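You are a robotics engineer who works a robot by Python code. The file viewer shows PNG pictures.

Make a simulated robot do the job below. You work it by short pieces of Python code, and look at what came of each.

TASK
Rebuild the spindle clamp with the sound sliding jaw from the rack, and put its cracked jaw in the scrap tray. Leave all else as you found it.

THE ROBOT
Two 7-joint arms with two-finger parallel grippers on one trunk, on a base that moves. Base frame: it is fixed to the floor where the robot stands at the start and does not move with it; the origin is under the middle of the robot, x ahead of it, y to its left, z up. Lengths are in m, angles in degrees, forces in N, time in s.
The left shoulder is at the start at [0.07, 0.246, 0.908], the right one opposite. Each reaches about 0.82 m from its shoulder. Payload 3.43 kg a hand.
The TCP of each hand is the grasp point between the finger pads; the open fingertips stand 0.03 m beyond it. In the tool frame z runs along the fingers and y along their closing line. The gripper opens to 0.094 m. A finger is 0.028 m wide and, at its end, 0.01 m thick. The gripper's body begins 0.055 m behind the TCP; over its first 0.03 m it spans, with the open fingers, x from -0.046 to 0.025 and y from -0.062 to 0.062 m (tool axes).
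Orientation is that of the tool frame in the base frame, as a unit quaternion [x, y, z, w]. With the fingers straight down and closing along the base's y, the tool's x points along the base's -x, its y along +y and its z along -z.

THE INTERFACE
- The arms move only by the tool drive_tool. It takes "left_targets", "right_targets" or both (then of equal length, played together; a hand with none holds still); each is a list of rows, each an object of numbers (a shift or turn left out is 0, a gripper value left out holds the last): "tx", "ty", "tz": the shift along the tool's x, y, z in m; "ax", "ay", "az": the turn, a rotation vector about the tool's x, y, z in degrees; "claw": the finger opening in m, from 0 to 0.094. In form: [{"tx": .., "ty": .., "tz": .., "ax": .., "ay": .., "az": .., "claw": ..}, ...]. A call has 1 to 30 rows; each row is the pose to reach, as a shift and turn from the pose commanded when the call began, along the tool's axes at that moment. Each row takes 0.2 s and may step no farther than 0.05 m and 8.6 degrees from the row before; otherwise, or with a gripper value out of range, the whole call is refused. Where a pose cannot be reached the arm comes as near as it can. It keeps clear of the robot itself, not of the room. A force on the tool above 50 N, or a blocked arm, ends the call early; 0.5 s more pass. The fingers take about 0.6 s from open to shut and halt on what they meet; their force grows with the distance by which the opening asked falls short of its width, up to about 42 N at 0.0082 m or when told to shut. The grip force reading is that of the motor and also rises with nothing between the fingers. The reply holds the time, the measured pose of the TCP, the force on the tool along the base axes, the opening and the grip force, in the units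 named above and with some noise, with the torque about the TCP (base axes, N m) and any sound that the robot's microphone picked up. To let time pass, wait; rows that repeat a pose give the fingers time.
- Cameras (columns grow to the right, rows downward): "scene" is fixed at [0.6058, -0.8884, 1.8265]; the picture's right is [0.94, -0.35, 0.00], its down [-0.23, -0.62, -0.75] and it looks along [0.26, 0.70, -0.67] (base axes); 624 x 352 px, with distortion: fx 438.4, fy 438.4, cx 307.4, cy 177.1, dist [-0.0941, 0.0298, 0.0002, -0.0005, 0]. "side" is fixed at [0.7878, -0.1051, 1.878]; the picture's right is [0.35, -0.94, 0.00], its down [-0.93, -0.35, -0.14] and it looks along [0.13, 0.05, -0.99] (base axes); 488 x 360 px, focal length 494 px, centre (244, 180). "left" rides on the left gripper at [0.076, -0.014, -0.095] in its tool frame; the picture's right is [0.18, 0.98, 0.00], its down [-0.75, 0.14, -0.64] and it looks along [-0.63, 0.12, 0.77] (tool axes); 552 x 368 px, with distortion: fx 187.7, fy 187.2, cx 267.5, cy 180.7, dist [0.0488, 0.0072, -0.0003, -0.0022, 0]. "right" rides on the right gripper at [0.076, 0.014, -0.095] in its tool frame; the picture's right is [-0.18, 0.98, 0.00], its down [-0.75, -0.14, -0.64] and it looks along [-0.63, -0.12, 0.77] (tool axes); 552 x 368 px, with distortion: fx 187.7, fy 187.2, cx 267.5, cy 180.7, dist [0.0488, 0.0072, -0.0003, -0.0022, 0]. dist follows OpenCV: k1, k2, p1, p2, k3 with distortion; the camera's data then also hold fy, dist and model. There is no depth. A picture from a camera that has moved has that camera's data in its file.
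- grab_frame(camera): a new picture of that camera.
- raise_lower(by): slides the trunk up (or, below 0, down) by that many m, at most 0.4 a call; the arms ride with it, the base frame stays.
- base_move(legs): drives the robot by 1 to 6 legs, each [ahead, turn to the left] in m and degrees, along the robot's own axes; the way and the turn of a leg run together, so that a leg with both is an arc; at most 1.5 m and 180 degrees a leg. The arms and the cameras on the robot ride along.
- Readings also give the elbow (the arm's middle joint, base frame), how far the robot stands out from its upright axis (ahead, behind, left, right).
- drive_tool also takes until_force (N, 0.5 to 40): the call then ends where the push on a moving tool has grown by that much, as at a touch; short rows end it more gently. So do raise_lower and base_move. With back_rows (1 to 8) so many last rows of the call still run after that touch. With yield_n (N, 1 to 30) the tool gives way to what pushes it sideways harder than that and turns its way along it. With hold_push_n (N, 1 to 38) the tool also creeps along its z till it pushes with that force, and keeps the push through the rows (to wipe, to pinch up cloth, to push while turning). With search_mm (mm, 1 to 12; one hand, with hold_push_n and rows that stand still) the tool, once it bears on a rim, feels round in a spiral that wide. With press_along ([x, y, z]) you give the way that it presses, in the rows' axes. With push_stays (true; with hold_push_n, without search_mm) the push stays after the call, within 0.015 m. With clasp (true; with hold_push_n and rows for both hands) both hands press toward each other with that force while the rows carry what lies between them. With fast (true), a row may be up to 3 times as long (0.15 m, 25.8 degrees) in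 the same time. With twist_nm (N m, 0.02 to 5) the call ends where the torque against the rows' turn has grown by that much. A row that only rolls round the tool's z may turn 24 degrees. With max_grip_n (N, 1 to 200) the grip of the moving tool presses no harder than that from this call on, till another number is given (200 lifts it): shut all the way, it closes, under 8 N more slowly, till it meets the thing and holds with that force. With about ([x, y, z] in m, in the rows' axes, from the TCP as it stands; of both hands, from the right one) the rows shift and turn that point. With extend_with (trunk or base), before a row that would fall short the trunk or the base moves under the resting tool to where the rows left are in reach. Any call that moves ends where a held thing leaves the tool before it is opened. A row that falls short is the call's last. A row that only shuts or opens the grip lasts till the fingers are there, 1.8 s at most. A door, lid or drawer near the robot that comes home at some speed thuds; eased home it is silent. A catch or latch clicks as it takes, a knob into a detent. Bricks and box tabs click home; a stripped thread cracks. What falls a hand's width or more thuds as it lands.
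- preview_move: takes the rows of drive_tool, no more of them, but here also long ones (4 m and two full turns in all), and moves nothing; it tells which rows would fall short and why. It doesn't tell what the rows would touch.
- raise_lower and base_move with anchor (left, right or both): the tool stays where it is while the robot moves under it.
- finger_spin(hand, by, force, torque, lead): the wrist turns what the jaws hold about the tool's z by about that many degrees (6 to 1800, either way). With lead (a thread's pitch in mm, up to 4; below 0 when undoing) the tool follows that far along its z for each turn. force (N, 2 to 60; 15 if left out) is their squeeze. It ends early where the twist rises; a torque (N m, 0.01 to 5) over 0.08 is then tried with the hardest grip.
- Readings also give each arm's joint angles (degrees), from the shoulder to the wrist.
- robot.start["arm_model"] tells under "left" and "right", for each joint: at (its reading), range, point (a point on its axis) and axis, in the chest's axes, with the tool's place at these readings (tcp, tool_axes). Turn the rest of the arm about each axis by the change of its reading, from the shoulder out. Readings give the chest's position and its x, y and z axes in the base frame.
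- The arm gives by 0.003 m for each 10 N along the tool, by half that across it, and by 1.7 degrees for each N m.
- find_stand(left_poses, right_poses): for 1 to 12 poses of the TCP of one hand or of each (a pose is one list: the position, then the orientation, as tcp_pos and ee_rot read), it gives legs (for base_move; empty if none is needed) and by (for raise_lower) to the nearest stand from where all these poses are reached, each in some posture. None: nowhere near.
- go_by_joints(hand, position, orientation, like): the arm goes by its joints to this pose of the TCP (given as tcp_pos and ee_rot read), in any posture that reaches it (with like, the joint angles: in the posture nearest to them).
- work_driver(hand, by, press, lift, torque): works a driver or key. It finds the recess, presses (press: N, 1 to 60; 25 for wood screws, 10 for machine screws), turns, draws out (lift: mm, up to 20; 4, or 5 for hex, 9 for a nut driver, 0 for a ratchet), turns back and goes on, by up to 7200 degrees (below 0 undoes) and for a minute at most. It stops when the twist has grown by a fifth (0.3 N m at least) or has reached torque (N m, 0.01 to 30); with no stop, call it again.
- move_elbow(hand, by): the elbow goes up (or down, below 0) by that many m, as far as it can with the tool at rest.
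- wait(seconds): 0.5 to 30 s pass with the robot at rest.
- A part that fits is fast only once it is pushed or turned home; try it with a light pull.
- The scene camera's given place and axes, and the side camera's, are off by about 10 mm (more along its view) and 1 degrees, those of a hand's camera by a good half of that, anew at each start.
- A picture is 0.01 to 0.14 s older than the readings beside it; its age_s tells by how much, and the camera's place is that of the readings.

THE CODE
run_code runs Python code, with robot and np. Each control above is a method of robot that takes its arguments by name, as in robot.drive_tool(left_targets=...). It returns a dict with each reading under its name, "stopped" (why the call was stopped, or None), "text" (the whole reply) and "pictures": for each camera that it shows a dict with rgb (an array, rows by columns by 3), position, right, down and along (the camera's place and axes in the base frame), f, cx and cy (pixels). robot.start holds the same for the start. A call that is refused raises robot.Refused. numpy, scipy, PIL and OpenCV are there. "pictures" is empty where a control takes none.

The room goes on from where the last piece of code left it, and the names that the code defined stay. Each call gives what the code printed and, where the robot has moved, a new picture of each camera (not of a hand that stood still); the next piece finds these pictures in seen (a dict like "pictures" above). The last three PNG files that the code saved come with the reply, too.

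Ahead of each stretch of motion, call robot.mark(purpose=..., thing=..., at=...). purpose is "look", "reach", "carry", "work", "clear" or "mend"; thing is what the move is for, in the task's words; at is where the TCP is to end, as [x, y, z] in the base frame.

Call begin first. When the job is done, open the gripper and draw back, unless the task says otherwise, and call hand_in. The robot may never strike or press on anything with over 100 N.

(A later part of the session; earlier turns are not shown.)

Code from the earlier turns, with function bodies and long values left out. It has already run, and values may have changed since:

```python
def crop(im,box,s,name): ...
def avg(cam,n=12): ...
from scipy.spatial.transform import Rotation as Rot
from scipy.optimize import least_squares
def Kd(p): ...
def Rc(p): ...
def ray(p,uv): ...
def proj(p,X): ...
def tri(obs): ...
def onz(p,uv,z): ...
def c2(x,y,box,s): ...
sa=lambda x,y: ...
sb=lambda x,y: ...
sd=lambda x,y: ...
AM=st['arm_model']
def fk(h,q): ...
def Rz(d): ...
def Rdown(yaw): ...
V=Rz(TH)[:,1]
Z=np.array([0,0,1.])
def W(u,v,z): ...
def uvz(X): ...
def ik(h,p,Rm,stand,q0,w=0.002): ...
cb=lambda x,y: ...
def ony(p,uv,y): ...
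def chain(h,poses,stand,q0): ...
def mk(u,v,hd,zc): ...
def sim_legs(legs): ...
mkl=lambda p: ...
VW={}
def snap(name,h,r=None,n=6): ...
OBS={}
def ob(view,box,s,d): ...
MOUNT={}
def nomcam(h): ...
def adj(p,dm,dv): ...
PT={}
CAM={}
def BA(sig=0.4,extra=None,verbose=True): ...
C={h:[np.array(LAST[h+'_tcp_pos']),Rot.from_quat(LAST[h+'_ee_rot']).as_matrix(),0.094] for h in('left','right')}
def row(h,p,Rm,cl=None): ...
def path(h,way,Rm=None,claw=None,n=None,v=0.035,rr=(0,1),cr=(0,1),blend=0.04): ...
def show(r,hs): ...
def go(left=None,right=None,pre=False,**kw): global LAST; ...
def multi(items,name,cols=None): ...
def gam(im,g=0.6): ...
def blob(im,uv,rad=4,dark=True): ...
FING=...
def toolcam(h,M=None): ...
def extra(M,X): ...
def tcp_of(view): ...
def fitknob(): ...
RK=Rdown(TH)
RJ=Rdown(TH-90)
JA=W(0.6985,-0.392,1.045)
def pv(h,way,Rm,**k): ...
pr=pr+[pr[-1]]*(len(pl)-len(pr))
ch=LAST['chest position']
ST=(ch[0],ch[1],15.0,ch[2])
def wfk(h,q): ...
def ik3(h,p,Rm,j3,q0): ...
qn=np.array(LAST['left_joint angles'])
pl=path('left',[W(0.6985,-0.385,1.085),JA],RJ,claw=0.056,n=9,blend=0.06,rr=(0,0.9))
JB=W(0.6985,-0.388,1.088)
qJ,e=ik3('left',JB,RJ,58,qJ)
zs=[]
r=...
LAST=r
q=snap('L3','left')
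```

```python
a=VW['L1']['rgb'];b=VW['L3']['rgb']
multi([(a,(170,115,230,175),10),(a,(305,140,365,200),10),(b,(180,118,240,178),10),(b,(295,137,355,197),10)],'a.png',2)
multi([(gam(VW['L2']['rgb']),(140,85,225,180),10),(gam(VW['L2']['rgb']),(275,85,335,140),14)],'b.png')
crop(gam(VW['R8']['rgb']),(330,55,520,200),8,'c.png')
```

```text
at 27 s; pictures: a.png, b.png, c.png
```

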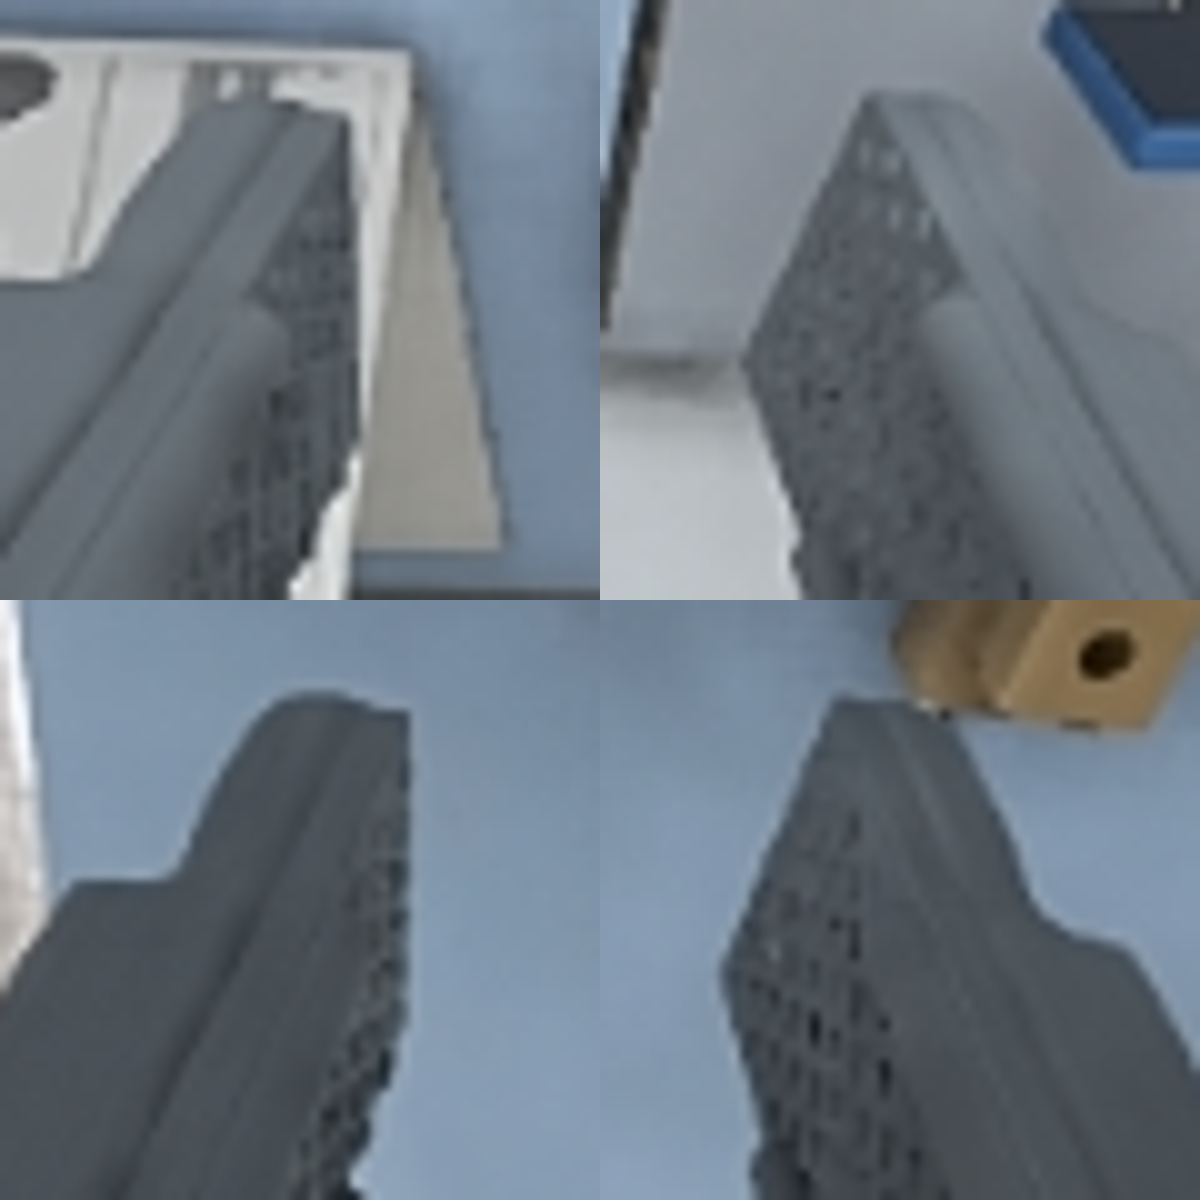

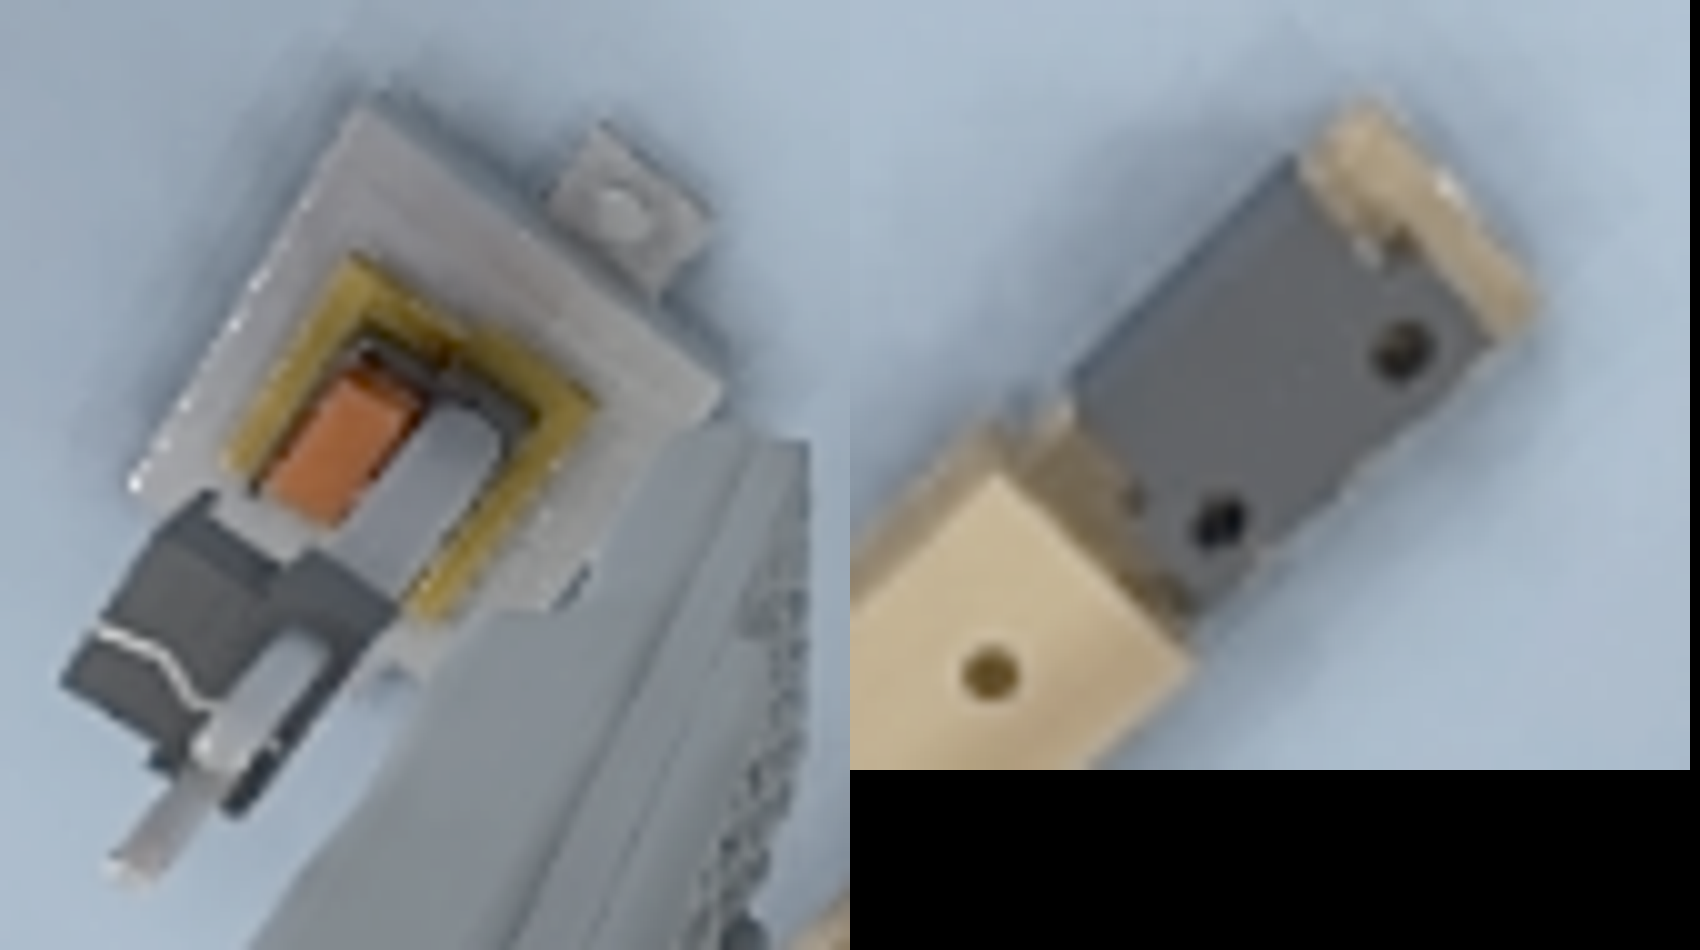

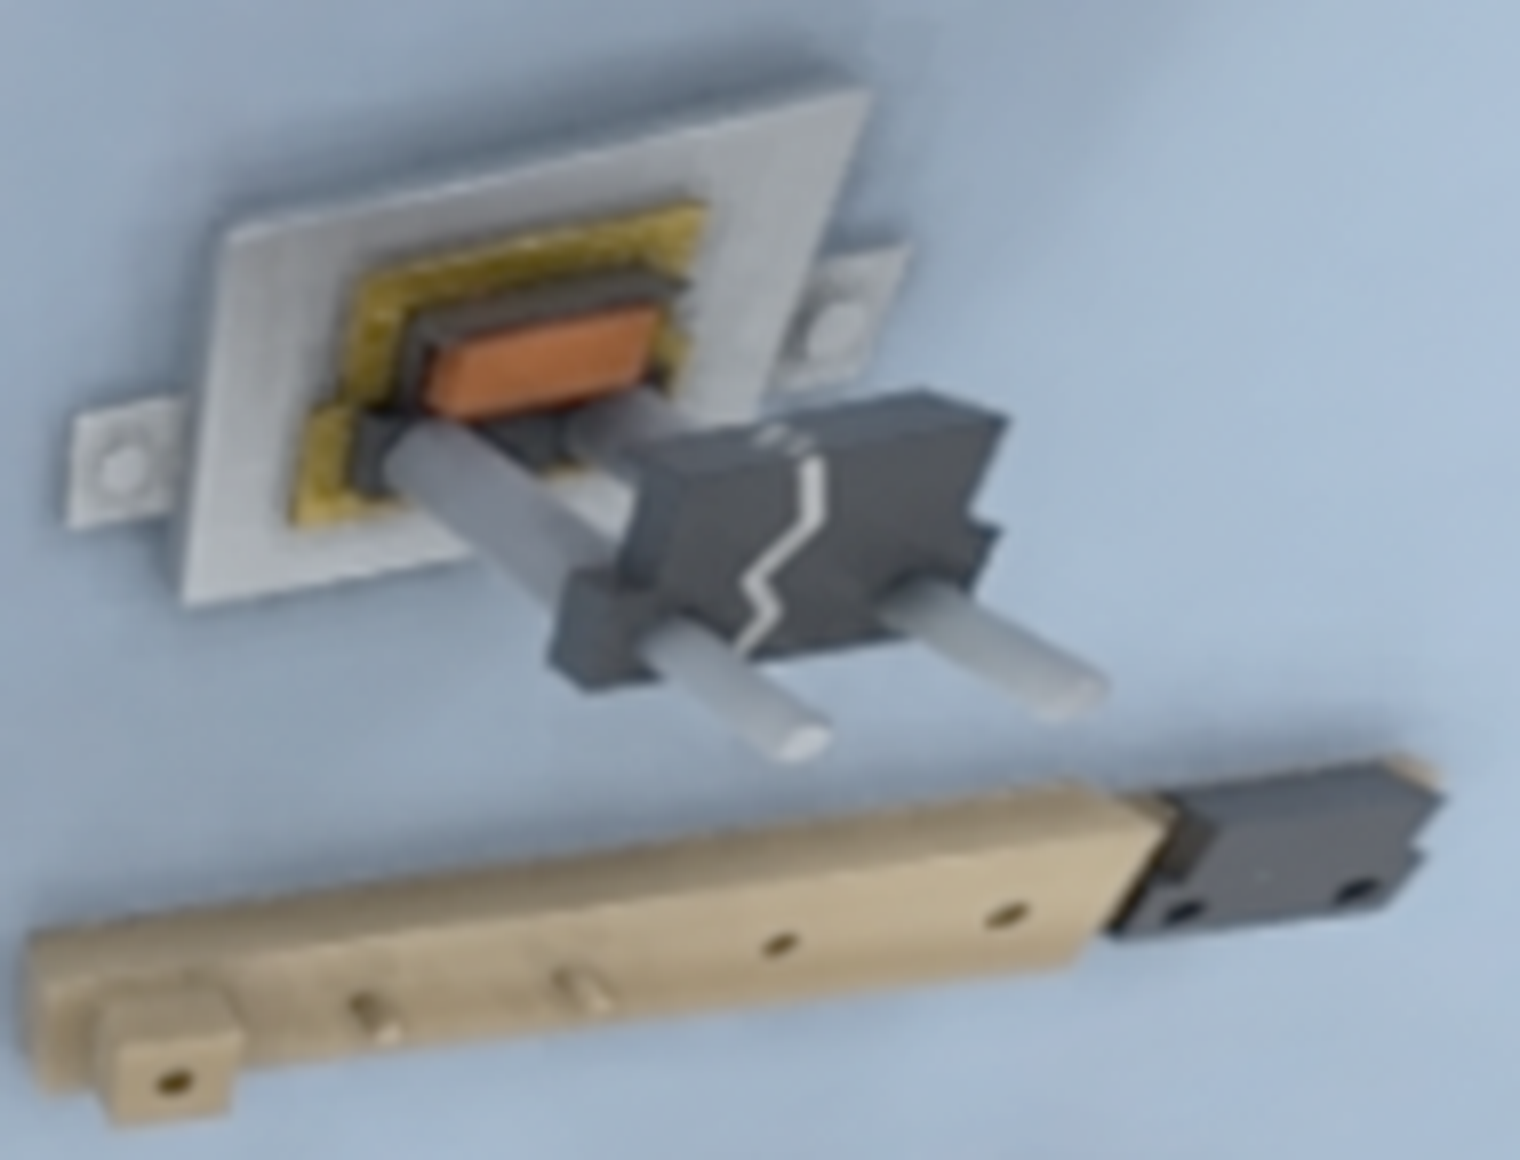

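```python
FING['left']=[((.014,-.0471,.03),c2(349,120,(170,115),10)),((-.014,-.0471,.03),c2(360,450,(170,115),10)),((.014,.0471,.03),c2(270,91,(305,140),10)),((-.014,.0471,.03),c2(140,368,(305,140),10)),
((.014,-.03615,.03),c2(410,113,(180,118),10)),((.014,.03615,.03),c2(236,94,(295,137),10)),((-.014,.03615,.03),c2(120,375,(295,137),10))]
ob('R8',(330,55),8,{'plateFL':(874,90),'plateFR':(230,240),'plateBR':(184,606),'screwL':(836,328),'screwR':(122,467),'jFL':(1012,418),'jFR':(680,478),'crackfront':(811,457),'crack2':(815,520),'crack3':(752,582),'crack4':(772,610),'jSL':(1004,528),'rodL':(1073,697),'rodR':(804,742),'blockhole':(174,1081),'hole1':(1008,915),'hole2':(780,944),'jawh1':(1358,892),'jawh2':(1186,912),'rackFL':(1168,825),'rackBL':(1072,963),'peg2':(386,1030),'padFL':(665,307),'sFL':(1449,796),'sSL':(1430,855),'sBL':(1386,909)})
ob('L3',(195,20),7,{'plateFL':(386,184),'plateBL':(731,263),'plateBR':(613,726),'plateFR':(335,666),'screwL':(600,150),'jFL':(432,489),'jFR':(400,708),'crackfront':(414,634),'crack2':(465,627),'crack3':(503,663),'crack4':(537,649),'rodL':(571,608),'rodR':(533,789),'blockhole':(1052,857),'jBL':(621,498),'jSL':(524,484)})
ob('L2',(140,85),10,{'plateFL':(360,110),'plateBL':(724,390),'plateFR':(130,490),'screwL':(624,212),'jFL':(160,530),'jFR':(57,684),'crackfront':(100,632),'crack2':(160,655),'crack3':(192,704),'rodL':(218,753),'rodR':(131,870),'padFL':(340,378),'padFR':(265,487)})
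ob('L2',(275,85),14,{'jawh1':(1401-850,352),'jawh2':(1219-850,522),'hole1':(990-850,673),'rackFL':(996-850,473),'rackBL':(1198-850,660),'sBL':(1494-850,342),'sFL':(1300-850,180)})
ob('L2',(195,30),7,{'hole2':(516,827),'blockhole':(223,1128),'peg2':(320,1024)})
def dk(v,k,rad=4):
    uv=proj(CAM[v],PT[k])[0]; OBS[(v,k)]=tuple(blob(VW[v]['rgb'],uv,rad))
OBS[('L3','hole2')]=tuple(blob(VW['L3']['rgb'],(391,39),7))
BA(extra=extra); print((extra(MOUNT,PT)*0.7).round(1))
for v in('R2','R3','R8','L2','L3'):
    p,Rt=tcp_of(v); print(v,'tcp',uvz(p),uvz(VW[v]['tcp']),uvz(Rt[:,2]),uvz(Rt[:,1]))
```

```text
cost 68.79965706332064 {'L0': {}, 'L1': {}, 'L2': {}, 'L3': {'plateFR': [0.4, 0.8]}, 'R1': {'jFL': [-0.0, -0.8]}, 'R2': {}, 'R3': {'jSL': [-0.0, 1.6]}, 'R8': {'crackfront': [-0.2, 0.7], 'jSL': [-0.1, -1.0]}, 'SC': {'plateFL': [-0.1, -0.8]}, 'SD': {'screwL': [-0.7, -0.2], 'boardFL': [0.7, -0.2]}}
left [-0.0003 -0.0002 -0.0014 -0.0001 -0.0025  0.0012] [0.0005 0.0005 0.0006 0.003  0.003  0.0022]
right [ 0.0037 -0.0005  0.0053  0.0008 -0.0003 -0.0015] [0.0005 0.0005 0.0006 0.0032 0.0031 0.0025]
blockhole [ 0.8462 -0.443   0.8875] [0.0011 0.0009 0.0013]
boardFL [ 0.996  -0.3242  0.8475] [0.0017 0.0016 0.003 ]
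boardFR [ 0.9927 -0.7414  0.8515] [0.0024 0.0018 0.0027]
brBL [ 0.7148 -0.3688  0.9789] [0.0009 0.0008 0.0017]
brBR [ 0.7139 -0.4158  0.9797] [0.001  0.0006 0.0016]
brFL [ 0.6988 -0.3689  0.9797] [0.0008 0.0007 0.0017]
brFR [ 0.6979 -0.4147  0.9815] [0.0015 0.0007 0.0027]
crack2 [ 0.6919 -0.3933  0.9459] [0.0007 0.0007 0.001 ]
crack3 [ 0.6993 -0.3985  0.9462] [0.0007 0.0007 0.001 ]
crack4 [ 0.7048 -0.3944  0.9464] [0.0008 0.0008 0.0011]
crackfront [ 0.6832 -0.3963  0.945 ] [0.0007 0.0007 0.001 ]
hole1 [ 0.847  -0.2579  0.8682] [0.0011 0.001  0.0016]
hole2 [ 0.8469 -0.3026  0.8683] [0.0011 0.0009 0.0015]
jFL [ 0.6831 -0.3731  0.9443] [0.0007 0.0007 0.001 ]
jFR [ 0.6828 -0.4108  0.9437] [0.0007 0.0007 0.001 ]
jSL [ 0.6974 -0.3688  0.9453] [0.0008 0.0007 0.0011]
jawh1 [ 0.8534 -0.1929  0.8688] [0.0011 0.0011 0.0017]
jawh2 [ 0.8534 -0.2227  0.8683] [0.0011 0.001  0.0017]
knobtop [ 0.7064 -0.3927  0.9949] [0.0008 0.001  0.0023]
padFL [ 0.6862 -0.3767  0.8771] [0.0008 0.0008 0.0013]
padFR [ 0.6857 -0.407   0.8768] [0.0009 0.0008 0.0018]
peg2 [ 0.8462 -0.3925  0.8803] [0.0011 0.0009 0.0014]
plateBL [ 0.737  -0.3428  0.857 ] [0.0009 0.0008 0.0017]
plateBR [ 0.7361 -0.4419  0.8573] [0.001  0.0009 0.0016]
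plateFL [ 0.6659 -0.3426  0.8567] [0.0008 0.0008 0.0012]
plateFR [ 0.6656 -0.4413  0.856 ] [0.0009 0.0008 0.0013]
rackBL [ 0.8668 -0.2375  0.8673] [0.0011 0.001  0.0017]
rackFL [ 0.8266 -0.2377  0.8681] [0.001  0.001  0.0016]
rodL [ 0.7066 -0.3774  0.9753] [0.0007 0.0007 0.0009]
rodR [ 0.7065 -0.407   0.9757] [0.0007 0.0007 0.001 ]
sBL [ 0.8607 -0.1843  0.8685] [0.0012 0.0013 0.0019]
sFL [ 0.8293 -0.189   0.8673] [0.0011 0.0012 0.0018]
screwL [ 0.7069 -0.3302  0.8524] [0.0009 0.0008 0.0014]
screwR [ 0.7063 -0.4544  0.8526] [0.001  0.0009 0.0016]
[-0.7 -0.4  0.6  1.2  0.1 -0.6  0.  -0.   0.3 -0.2  0.8  1.1 -0.7 -0.3  0.3 -0.4  0.2 -0.3  0.  -0.3 -0.3  0.2  0.3  0.2 -0.3  0.1 -0.5  0.6]
R2 tcp [ 0.7093 -0.3954  1.0849] [ 0.71   -0.3945  1.0862] [ 0.0008 -0.0024 -1.    ] [ 0.0029  1.     -0.0024]
R3 tcp [ 0.7071 -0.3935  1.015 ] [ 0.7079 -0.3924  1.0163] [-0.0017 -0.0038 -1.    ] [ 0.0025  1.     -0.0038]
R8 tcp [ 0.6434 -0.5738  1.0639] [ 0.6449 -0.5728  1.0649] [ 0.0046  0.0024 -1.    ] [0.0016 1.     0.0024]
L2 tcp [ 0.7664 -0.2193  1.1078] [ 0.7665 -0.2192  1.1097] [ 0.0005 -0.0025 -1.    ] [ 0.8461  0.5331 -0.0009]
L3 tcp [ 0.6986 -0.3881  1.086 ] [ 0.6983 -0.3883  1.0876] [ 0.002   0.0002 -1.    ] [ 1.     -0.0024  0.002 ]
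at 27 s; pictures: none, as the robot has not moved
```

```python
JG=W(0.6987,-0.3922,0.9672)
pl=path('left',[JG],RJ,claw=0.048,n=7,cr=(0,0.7))
go(left=pl,pre=True)
robot.mark(purpose='reach',thing='cracked jaw',at=JG.tolist())
r=go(left=pl); q=snap('L4','left'); print(uvz(q['position']-RJ@nomcam('left')[0])); snap('R9','right')
crop(gam(q['rgb']),(205,50,345,220),7,'a.png')
crop(gam(VW['R9']['rgb']),(350,55,520,200),7,'b.png')
```

```text
every row is in reach
left t 28.9 stop None uvz [ 0.6965 -0.3927  0.9675] d [-2.244  -0.4607  0.3   ] rot [ 0.1   0.06 -0.1 ] F [-0.6 -0.4 -0.3] M [-0.02  0.01 -0.01] w 0.0479 0.0 q [123.9, 15.2, 50.4, 115.3, -50.6, -61.7, 16.8]
["left joints allow a turn about the tool's z of: [210.0, -170.0]", 'chest position: [0.4292, -0.2026, 1.2071]']
[ 0.6979 -0.3936  0.9652]
at 29 s; pictures: scene, left, side, a.png, b.png
```

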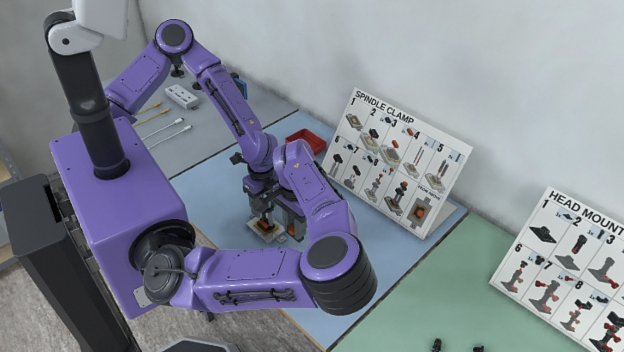

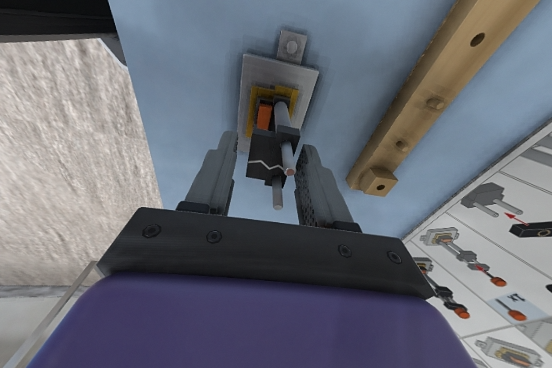

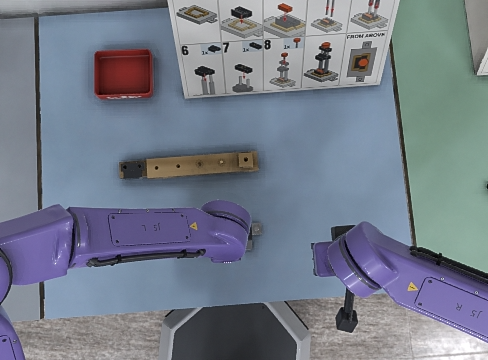

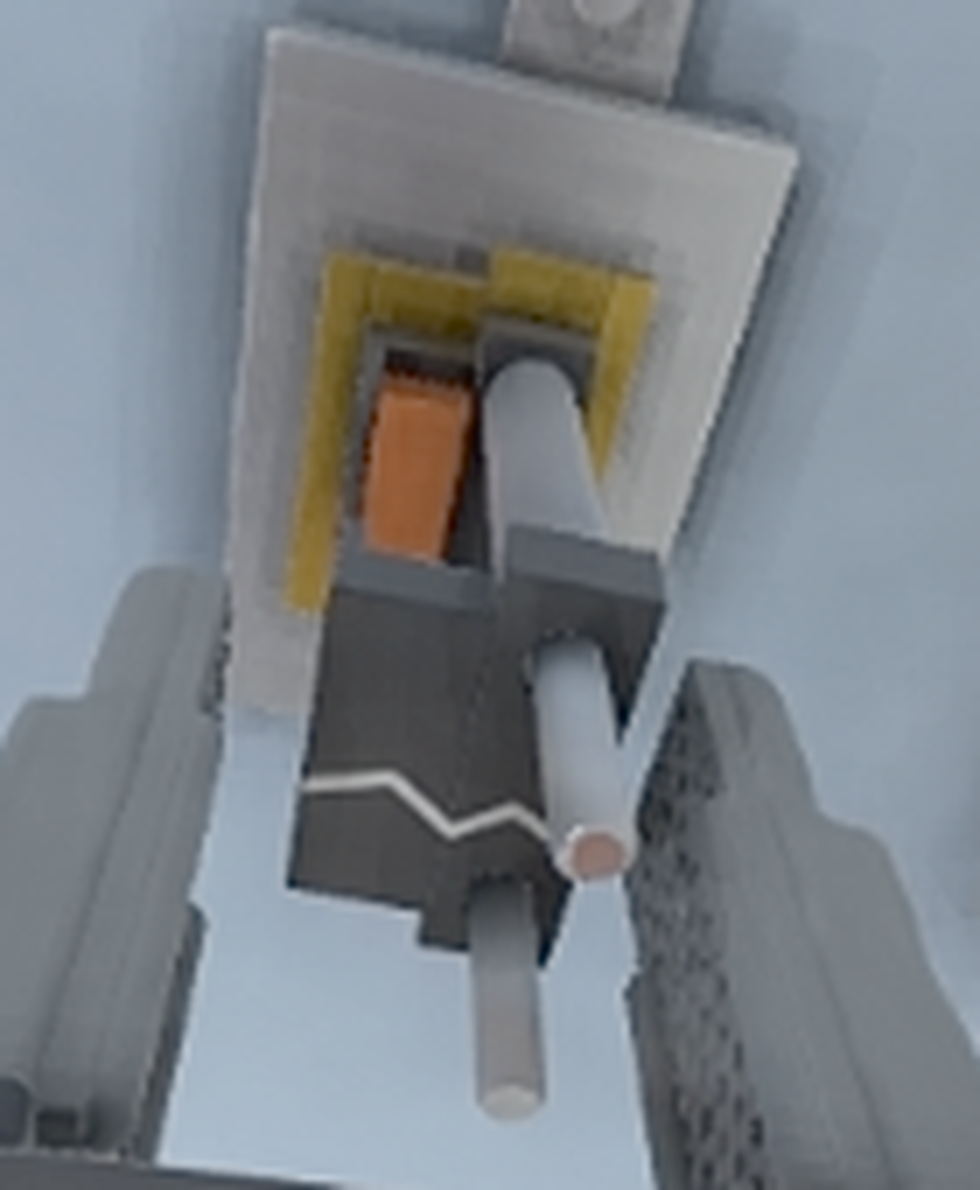

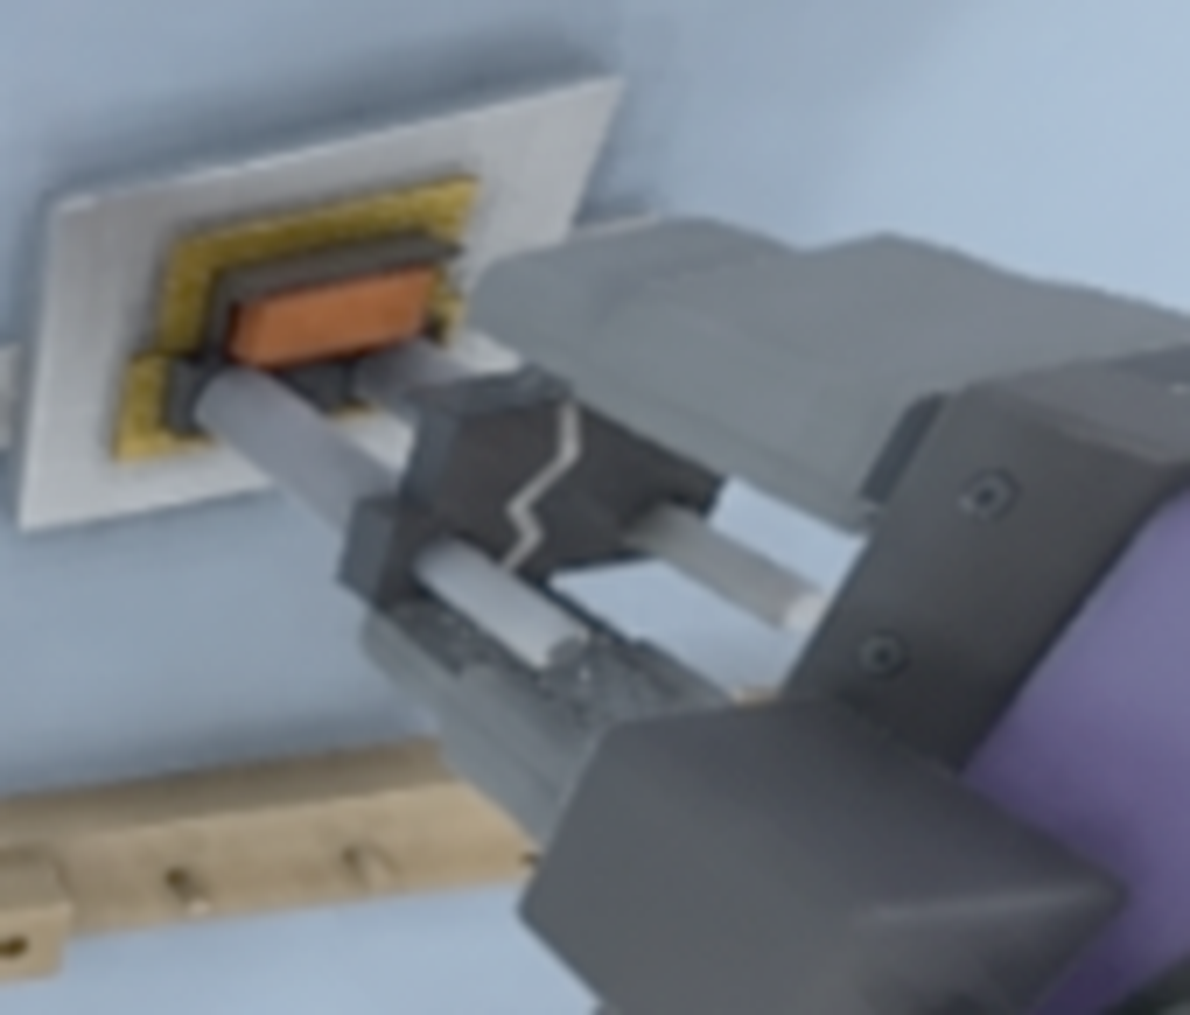

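```python
OBS.pop(('R3','jSL'))
ob('L4',(205,50),7,{'plateFL':(269,36),'plateBL':(799,153),'jFL':(331,585),'jFR':(286,887),'crackfront':(305,787),'crack2':(390,777),'crack3':(453,830),'crack4':(514,809),'rodL':(596,855),'rodR':(509,1101),'jBL':(666,604),'jSL':(503,573),'jSR':(416,944),'jBR':(544,967),'padFL':(382,392)})
OBS[('L4','blockhole')]=tuple(blob(VW['L4']['rgb'],(380,187),6)); OBS[('L4','hole2')]=tuple(blob(VW['L4']['rgb'],(477,39),10)); OBS[('L4','screwL')]=(291.3,47.5)
BA(extra=extra,verbose=False)
p,Rt=tcp_of('L4'); print('tcp',uvz(p),uvz(Rt[:,2]),uvz(Rt[:,1]))
for k in('jFL','jFR','jBL','jSL','rodL','rodR','crack2','jawh1','jawh2','sFL','sBL'): print(k,uvz(PT[k]),(Rt.T@(PT[k]-p)*1000).round(1))
for k in('jFL','jFR','jBL','jBR','jSL','jSR'): print(k,uvz(onz(CAM['L4'],OBS[('L4',k)],0.9445)))
```

```text
tcp [ 0.6972 -0.3933  0.9648] [ 0.0002  0.0047 -1.    ] [ 1.     -0.003   0.0002]
jFL [ 0.6831 -0.3733  0.9444] [ 19.8 -14.2  20.5]
jFR [ 0.6829 -0.4109  0.9439] [-17.8 -14.3  20.9]
jBL [ 0.7138 -0.3675  0.9484] [25.7 16.5 16.5]
jSL [ 0.6985 -0.3687  0.9456] [24.5  1.2 19.3]
rodL [ 0.707  -0.3775  0.9756] [ 15.8   9.7 -10.7]
rodR [ 0.7066 -0.4072  0.9759] [-13.8   9.4 -11.2]
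crack2 [ 0.6921 -0.3933  0.9456] [-0.2 -5.2 19.2]
jawh1 [ 0.8536 -0.1931  0.8687] [200.2 155.8  97. ]
jawh2 [ 0.8536 -0.2229  0.8683] [170.4 155.8  97.3]
sFL [ 0.8296 -0.1892  0.8673] [204.  131.7  98.5]
sBL [ 0.8609 -0.1845  0.8684] [208.8 163.   97.4]
jFL [ 0.683  -0.3733  0.9445]
jFR [ 0.6828 -0.4106  0.9445]
jBL [ 0.7148 -0.3693  0.9445]
jBR [ 0.7143 -0.4171  0.9445]
jSL [ 0.6988 -0.3691  0.9445]
jSR [ 0.6987 -0.4163  0.9445]
at 29 s; pictures: none, as the robot has not moved
```

```python
JG=JG+W(0.0014,0.0010,0)
robot.mark(purpose='reach',thing='cracked jaw',at=JG.tolist())
r=go(left=[(JG,RJ,0.040),(JG,RJ,0.0)],max_grip_n=25); snap('L5','left')
if 0.027<r['left_grip_width']<0.035:
    robot.mark(purpose='carry',thing='cracked jaw',at=(JG+0.052*Z).tolist())
    r=go(left=[(JG+Z*d,RJ,None) for d in np.linspace(0.052/6,0.052,6)],until_force=12); snap('L6','left'); snap('R10','right')
    multi([(gam(VW[v]['rgb']),(215,50,335,220),6) for v in('L5','L6')],'a.png')
    crop(gam(VW['R10']['rgb']),(370,70,540,215),7,'b.png')
```

```text
left t 30.0 stop None uvz [ 0.6985 -0.3899  0.9664] d [-1.5922  1.3394 -0.8   ] rot [ 0.1   0.06 -0.26] F [-1.7 -0.1 -0.1] M [0.   0.01 0.01] w 0.0314 23.0 q [123.8, 15.5, 50.2, 115.1, -50.5, -61.8, 16.2]
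["left joints allow a turn about the tool's z of: [210.0, -170.0]", 'chest position: [0.4291, -0.2024, 1.2071]']
left t 32.6 stop None uvz [ 0.7002 -0.3923  1.0192] d [ 0.1474 -1.1068  0.    ] rot [ 0.1   0.06 -0.26] F [ 0.8 -0.2 -0.2] M [-0.01 -0.04  0.01] w 0.0314 23.1 q [129.6, 18.6, 53.8, 115.8, -41.8, -68.6, 14.7]
["left joints allow a turn about the tool's z of: [240.0, -190.0]", 'chest position: [0.4296, -0.2031, 1.2061]']
at 33 s; pictures: scene, left, side, a.png, b.png
```

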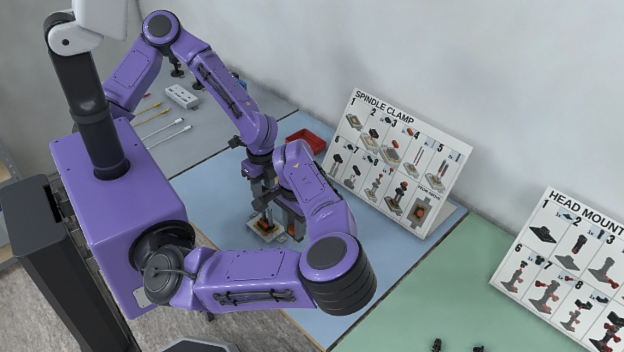

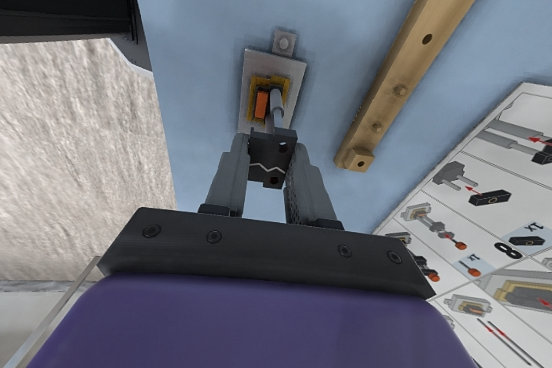

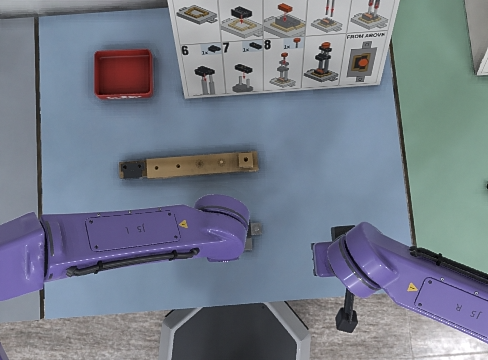

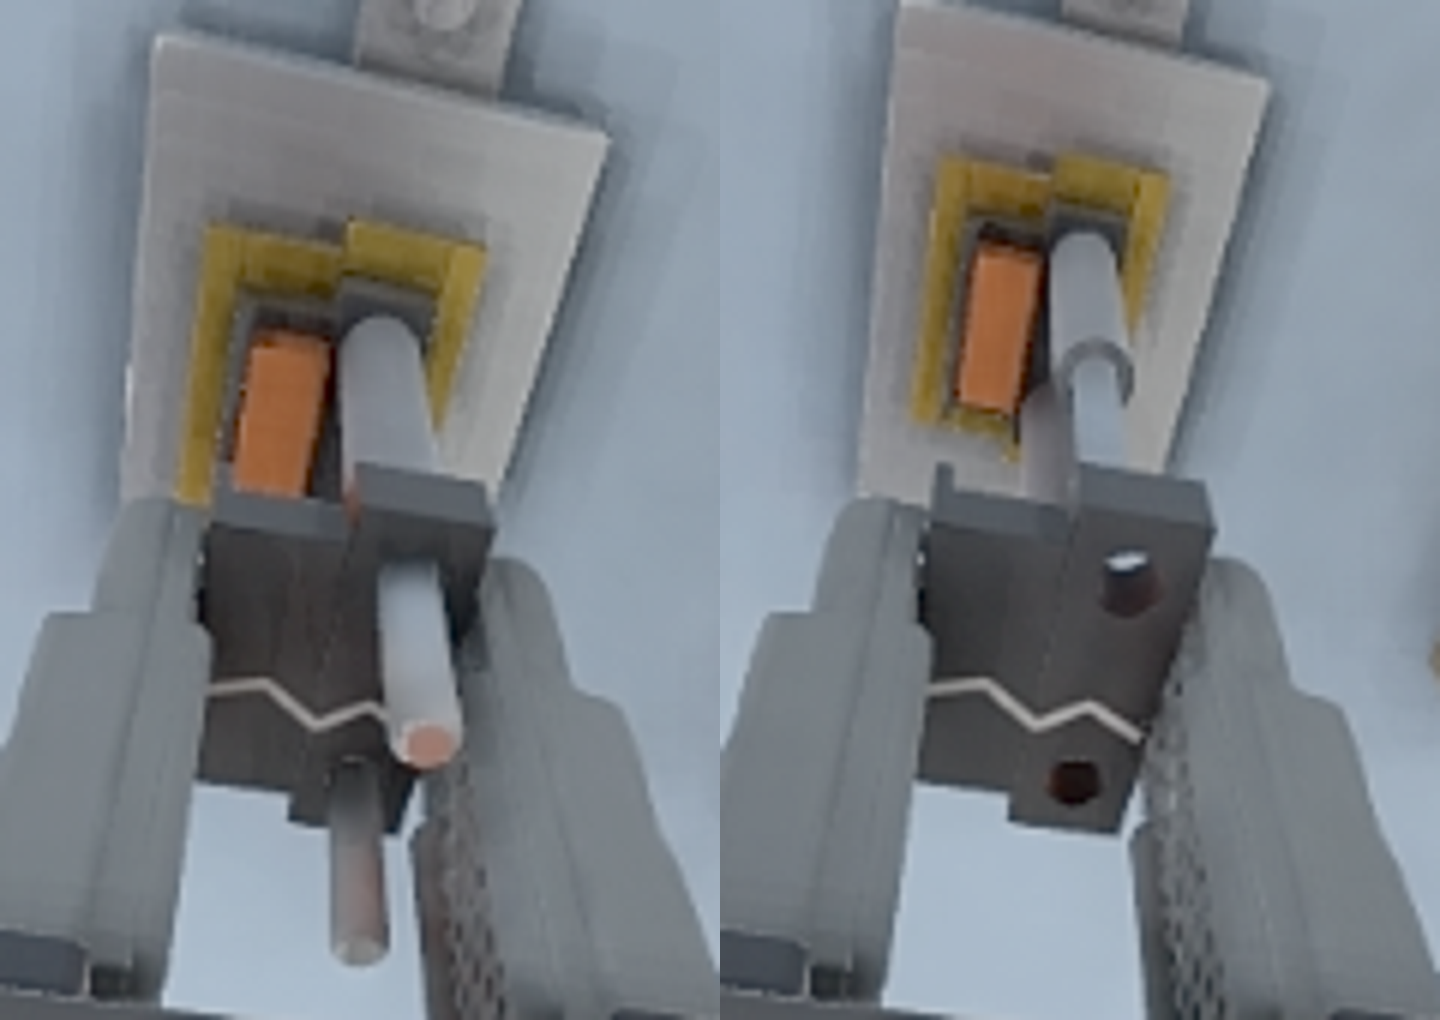

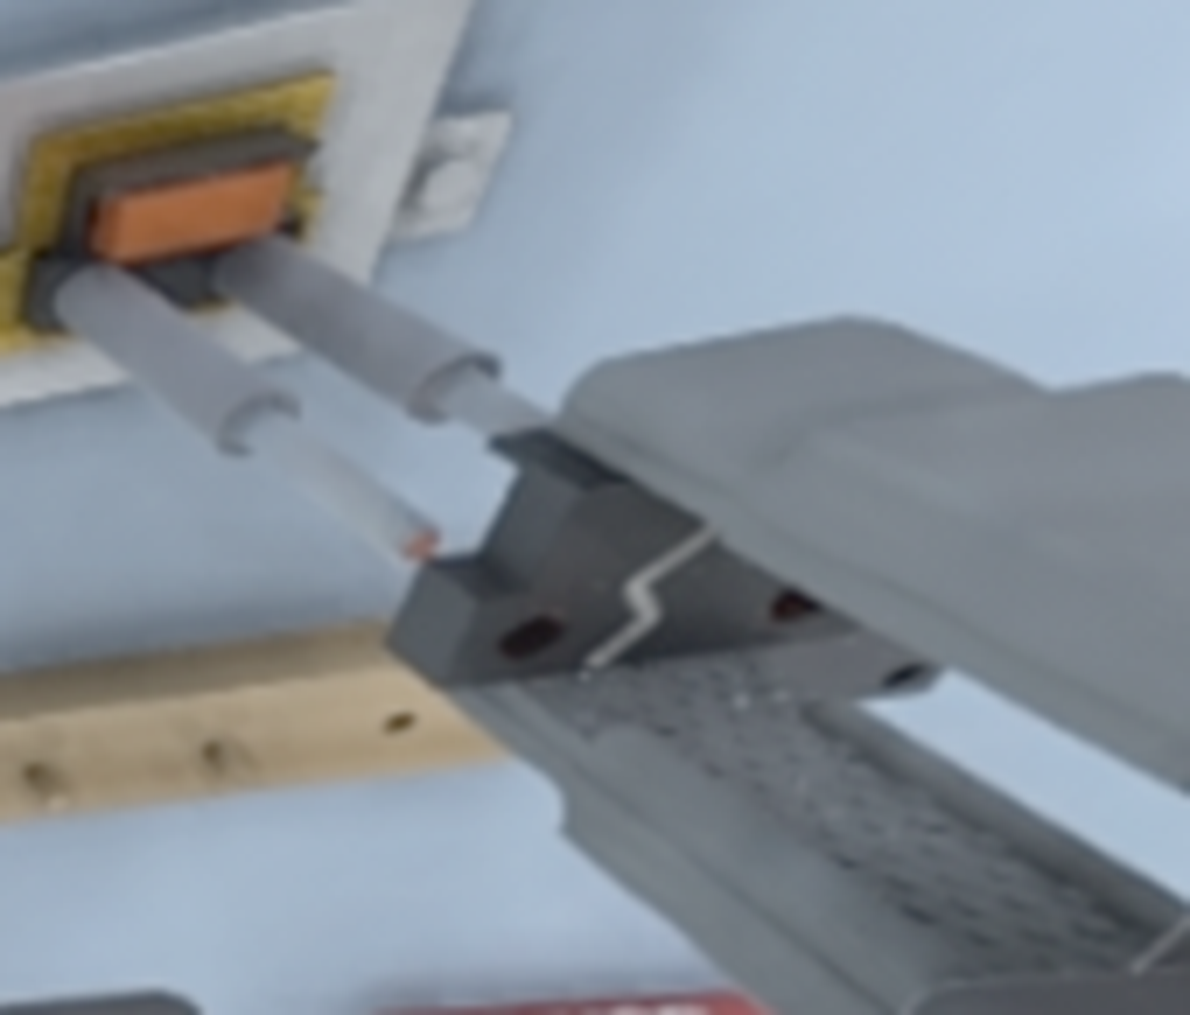

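```python
TR={}
for nm,a,b,c_ in [('FL',sb(388,135),c2(116,478,(80,35),8),c2(1027,652,(125,35),7)),('FR',sb(537,240),c2(570,466,(80,35),8),c2(756,640,(125,35),7)),('BR',sb(675,165),c2(560,110,(80,35),8),c2(770,840,(125,35),7)),('BL',sb(525,60),c2(113,133,(80,35),8),c2(1016,850,(125,35),7))]:
    X,e=tri([(CAM['SC'],a),(CAM['SD'],b),(CAM['L1'],c_)]); TR[nm]=X; print(nm,uvz(X),e)
print(uvz(np.mean(list(TR.values()),0)))
for lean in(0,4,8):
    Rl=Rot.from_rotvec(-V*np.radians(lean)).as_matrix()@RJ
    T=W(1.045,-0.20,0.850+0.022)-Rl[:,2]*0.0205
    print(lean,uvz(Rl[:,2]),end=' ');pv('left',[C['left'][0]+0.045*Z,T+0.075*Z,T+0.008*Z],Rl,blend=0.03)
```

```text
FL [ 1.0099 -0.1392  0.8718] [0.0014, 0.0024, 0.0029]
FR [ 1.0029 -0.2564  0.8764] [0.0005, 0.0011, 0.0007]
BR [ 1.1013 -0.259   0.8735] [0.0034, 0.0012, 0.0023]
BL [ 1.1068 -0.1414  0.872 ] [0.0007, 0.0015, 0.0011]
[ 1.0552 -0.199   0.8734]
0 [ 0.  0. -1.] [[0.7, -0.391, 1.064], [1.045, -0.2, 0.967], [1.045, -0.2, 0.9]] 18 -> left hand would fall short: row 15, 16, 17, 18 (row 15: the arm is stretched; short by 0.004 m and 0.0 degrees; no clear posture reaches the last pose from here; it does with the base 0.1 m ahead and 0.0 to the left; it does with the tool turned by [12.0, -27.0, 0.0] degrees about the base axes; with extend_with the robot looks for a place from which the rows are in reach)
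4 [ 0.0698  0.     -0.9976] [[0.7, -0.391, 1.064], [1.044, -0.2, 0.967], [1.044, -0.2, 0.9]] 18 -> every row is in reach
8 [ 0.1392  0.     -0.9903] [[0.7, -0.391, 1.064], [1.042, -0.2, 0.967], [1.042, -0.2, 0.9]] 18 -> every row is in reach
at 33 s; pictures: scene, side
```

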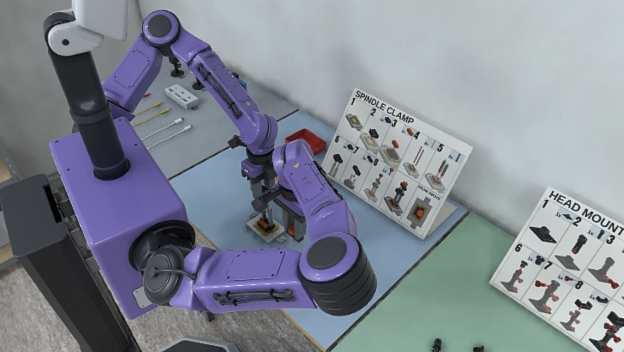

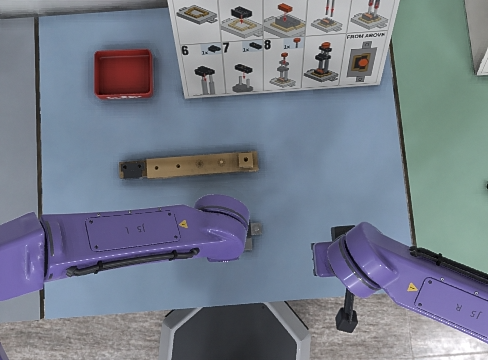

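```python
RT=Rot.from_rotvec(-V*np.radians(6)).as_matrix()@RJ
T=W(1.043,-0.197,0.906)
pl=path('left',[C['left'][0]+0.05*Z,T+W(-0.006,0.004,0.065),T],RT,blend=0.04,rr=(0.2,0.9),n=17)
t=robot.preview_move(left_targets=[row('left',*x) for x in pl])['text']; print(t,[uvz(x[0]).round(3).tolist() for x in pl[:4]])
if t.startswith('every'):
    robot.mark(purpose='carry',thing='cracked jaw',at=(T-0.012*Z).tolist())
    r=go(left=pl)
    if np.linalg.norm(np.array(r['left_tcp_pos'])-T)<0.005:
        r=go(left=[(T-Z*d,RT,None) for d in(0.004,0.008,0.011,0.014,0.017)],until_force=3)
    snap('L7','left')
```

```text
every row is in reach [[0.7, -0.391, 1.036], [0.704, -0.389, 1.057], [0.724, -0.377, 1.062], [0.748, -0.363, 1.055]]
left t 36.6 stop None uvz [ 1.0419 -0.1967  0.9071] d [-1.1042  0.3281  1.1   ] rot [-0.03  0.12 -0.07] F [-0.7 -0.2  0.4] M [ 0.01 -0.03 -0.01] w 0.0314 23.6 q [88.7, 16.0, 53.3, 28.6, -36.6, -78.5, -49.8]
["left joints allow a turn about the tool's z of: [120.0, -230.0]", 'chest position: [0.4299, -0.203, 1.2062]']
left t 38.2 stop None uvz [ 1.0436 -0.1972  0.8879] d [ 0.6157 -0.2394 -1.1   ] rot [-0.03  0.12 -0.07] F [ 0.4 -0.2  0.1] M [0.02 0.01 0.  ] w 0.0314 23.9 q [84.9, 13.0, 53.9, 21.8, -35.5, -78.7, -52.4]
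["left joints allow a turn about the tool's z of: [120.0, -230.0]", 'chest position: [0.43, -0.203, 1.2062]']
at 38 s; pictures: scene, left, side
```

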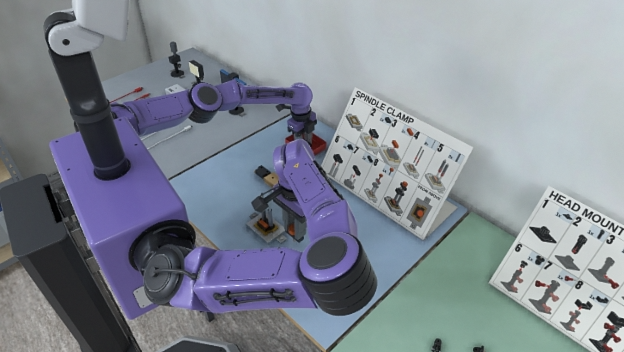

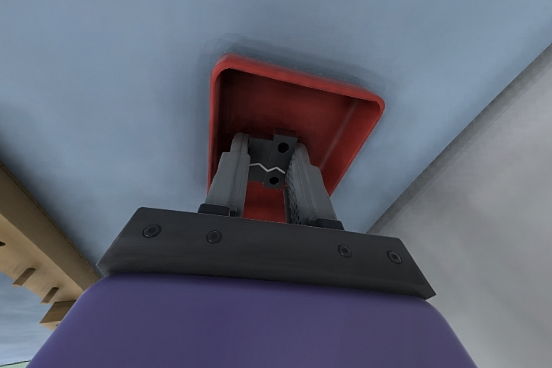

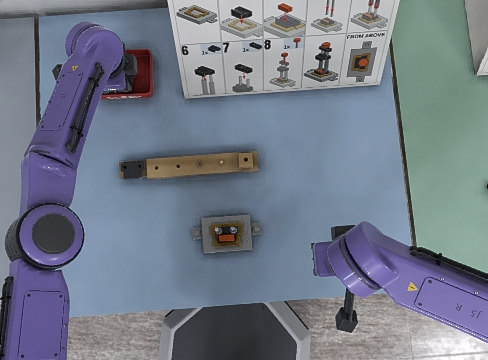

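```python
p0=C['left'][0].copy()
r=go(left=[(p0-Z*d,RT,None) for d in(0.0025,0.005,0.007)],until_force=3)
if r['stopped']: C['left'][0]=p0+Z*(r['left_tcp_pos'][2]-p0[2])
p1=C['left'][0].copy()
SA=W(0.8456,-0.208,0.945)
pl=[(p1,RT,0.046)]
C['left'][2]=0.046
pl+=path('left',[p1+W(-0.004,0,0.075),SA+0.025*Z,SA],RJ,claw=0.048,blend=0.04,rr=(0.2,0.9),n=12)
print([uvz(x[0]).round(3).tolist() for x in pl]); go(left=pl,pre=True)
multi([(gam(VW[v]['rgb'],0.5),(225,110,315,200),8) for v in('L6','L7')],'a.png')
```

```text
left t 39.3 stop stopped in row 3 (left hand): the force on the tool changed by as much as was asked; the commanded pose now lies on the row's line, as far along as the tool got uvz [ 1.0443 -0.1976  0.8886] d [ 1.343  -0.5724  6.6   ] rot [-0.1   0.21 -0.08] F [0.  0.1 1.1] M [-0.01  0.    0.  ] w 0.0314 22.7 q [84.7, 12.7, 53.8, 21.3, -35.3, -78.8, -52.6]
["left joints allow a turn about the tool's z of: [120.0, -230.0]", 'chest position: [0.4297, -0.2031, 1.2062]', "stopped in row 3 (left hand): the force on the tool changed by as much as was asked; the commanded pose now lies on the row's line, as far along as the tool got"]
[[1.043, -0.197, 0.889], [1.042, -0.197, 0.903], [1.041, -0.197, 0.921], [1.037, -0.197, 0.943], [1.02, -0.198, 0.961], [0.993, -0.2, 0.965], [0.965, -0.201, 0.966], [0.936, -0.203, 0.967], [0.909, -0.204, 0.968], [0.884, -0.206, 0.969], [0.861, -0.207, 0.968], [0.846, -0.208, 0.959], [0.846, -0.208, 0.945]]
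every row is in reach
at 39 s; pictures: scene, side, a.png
```

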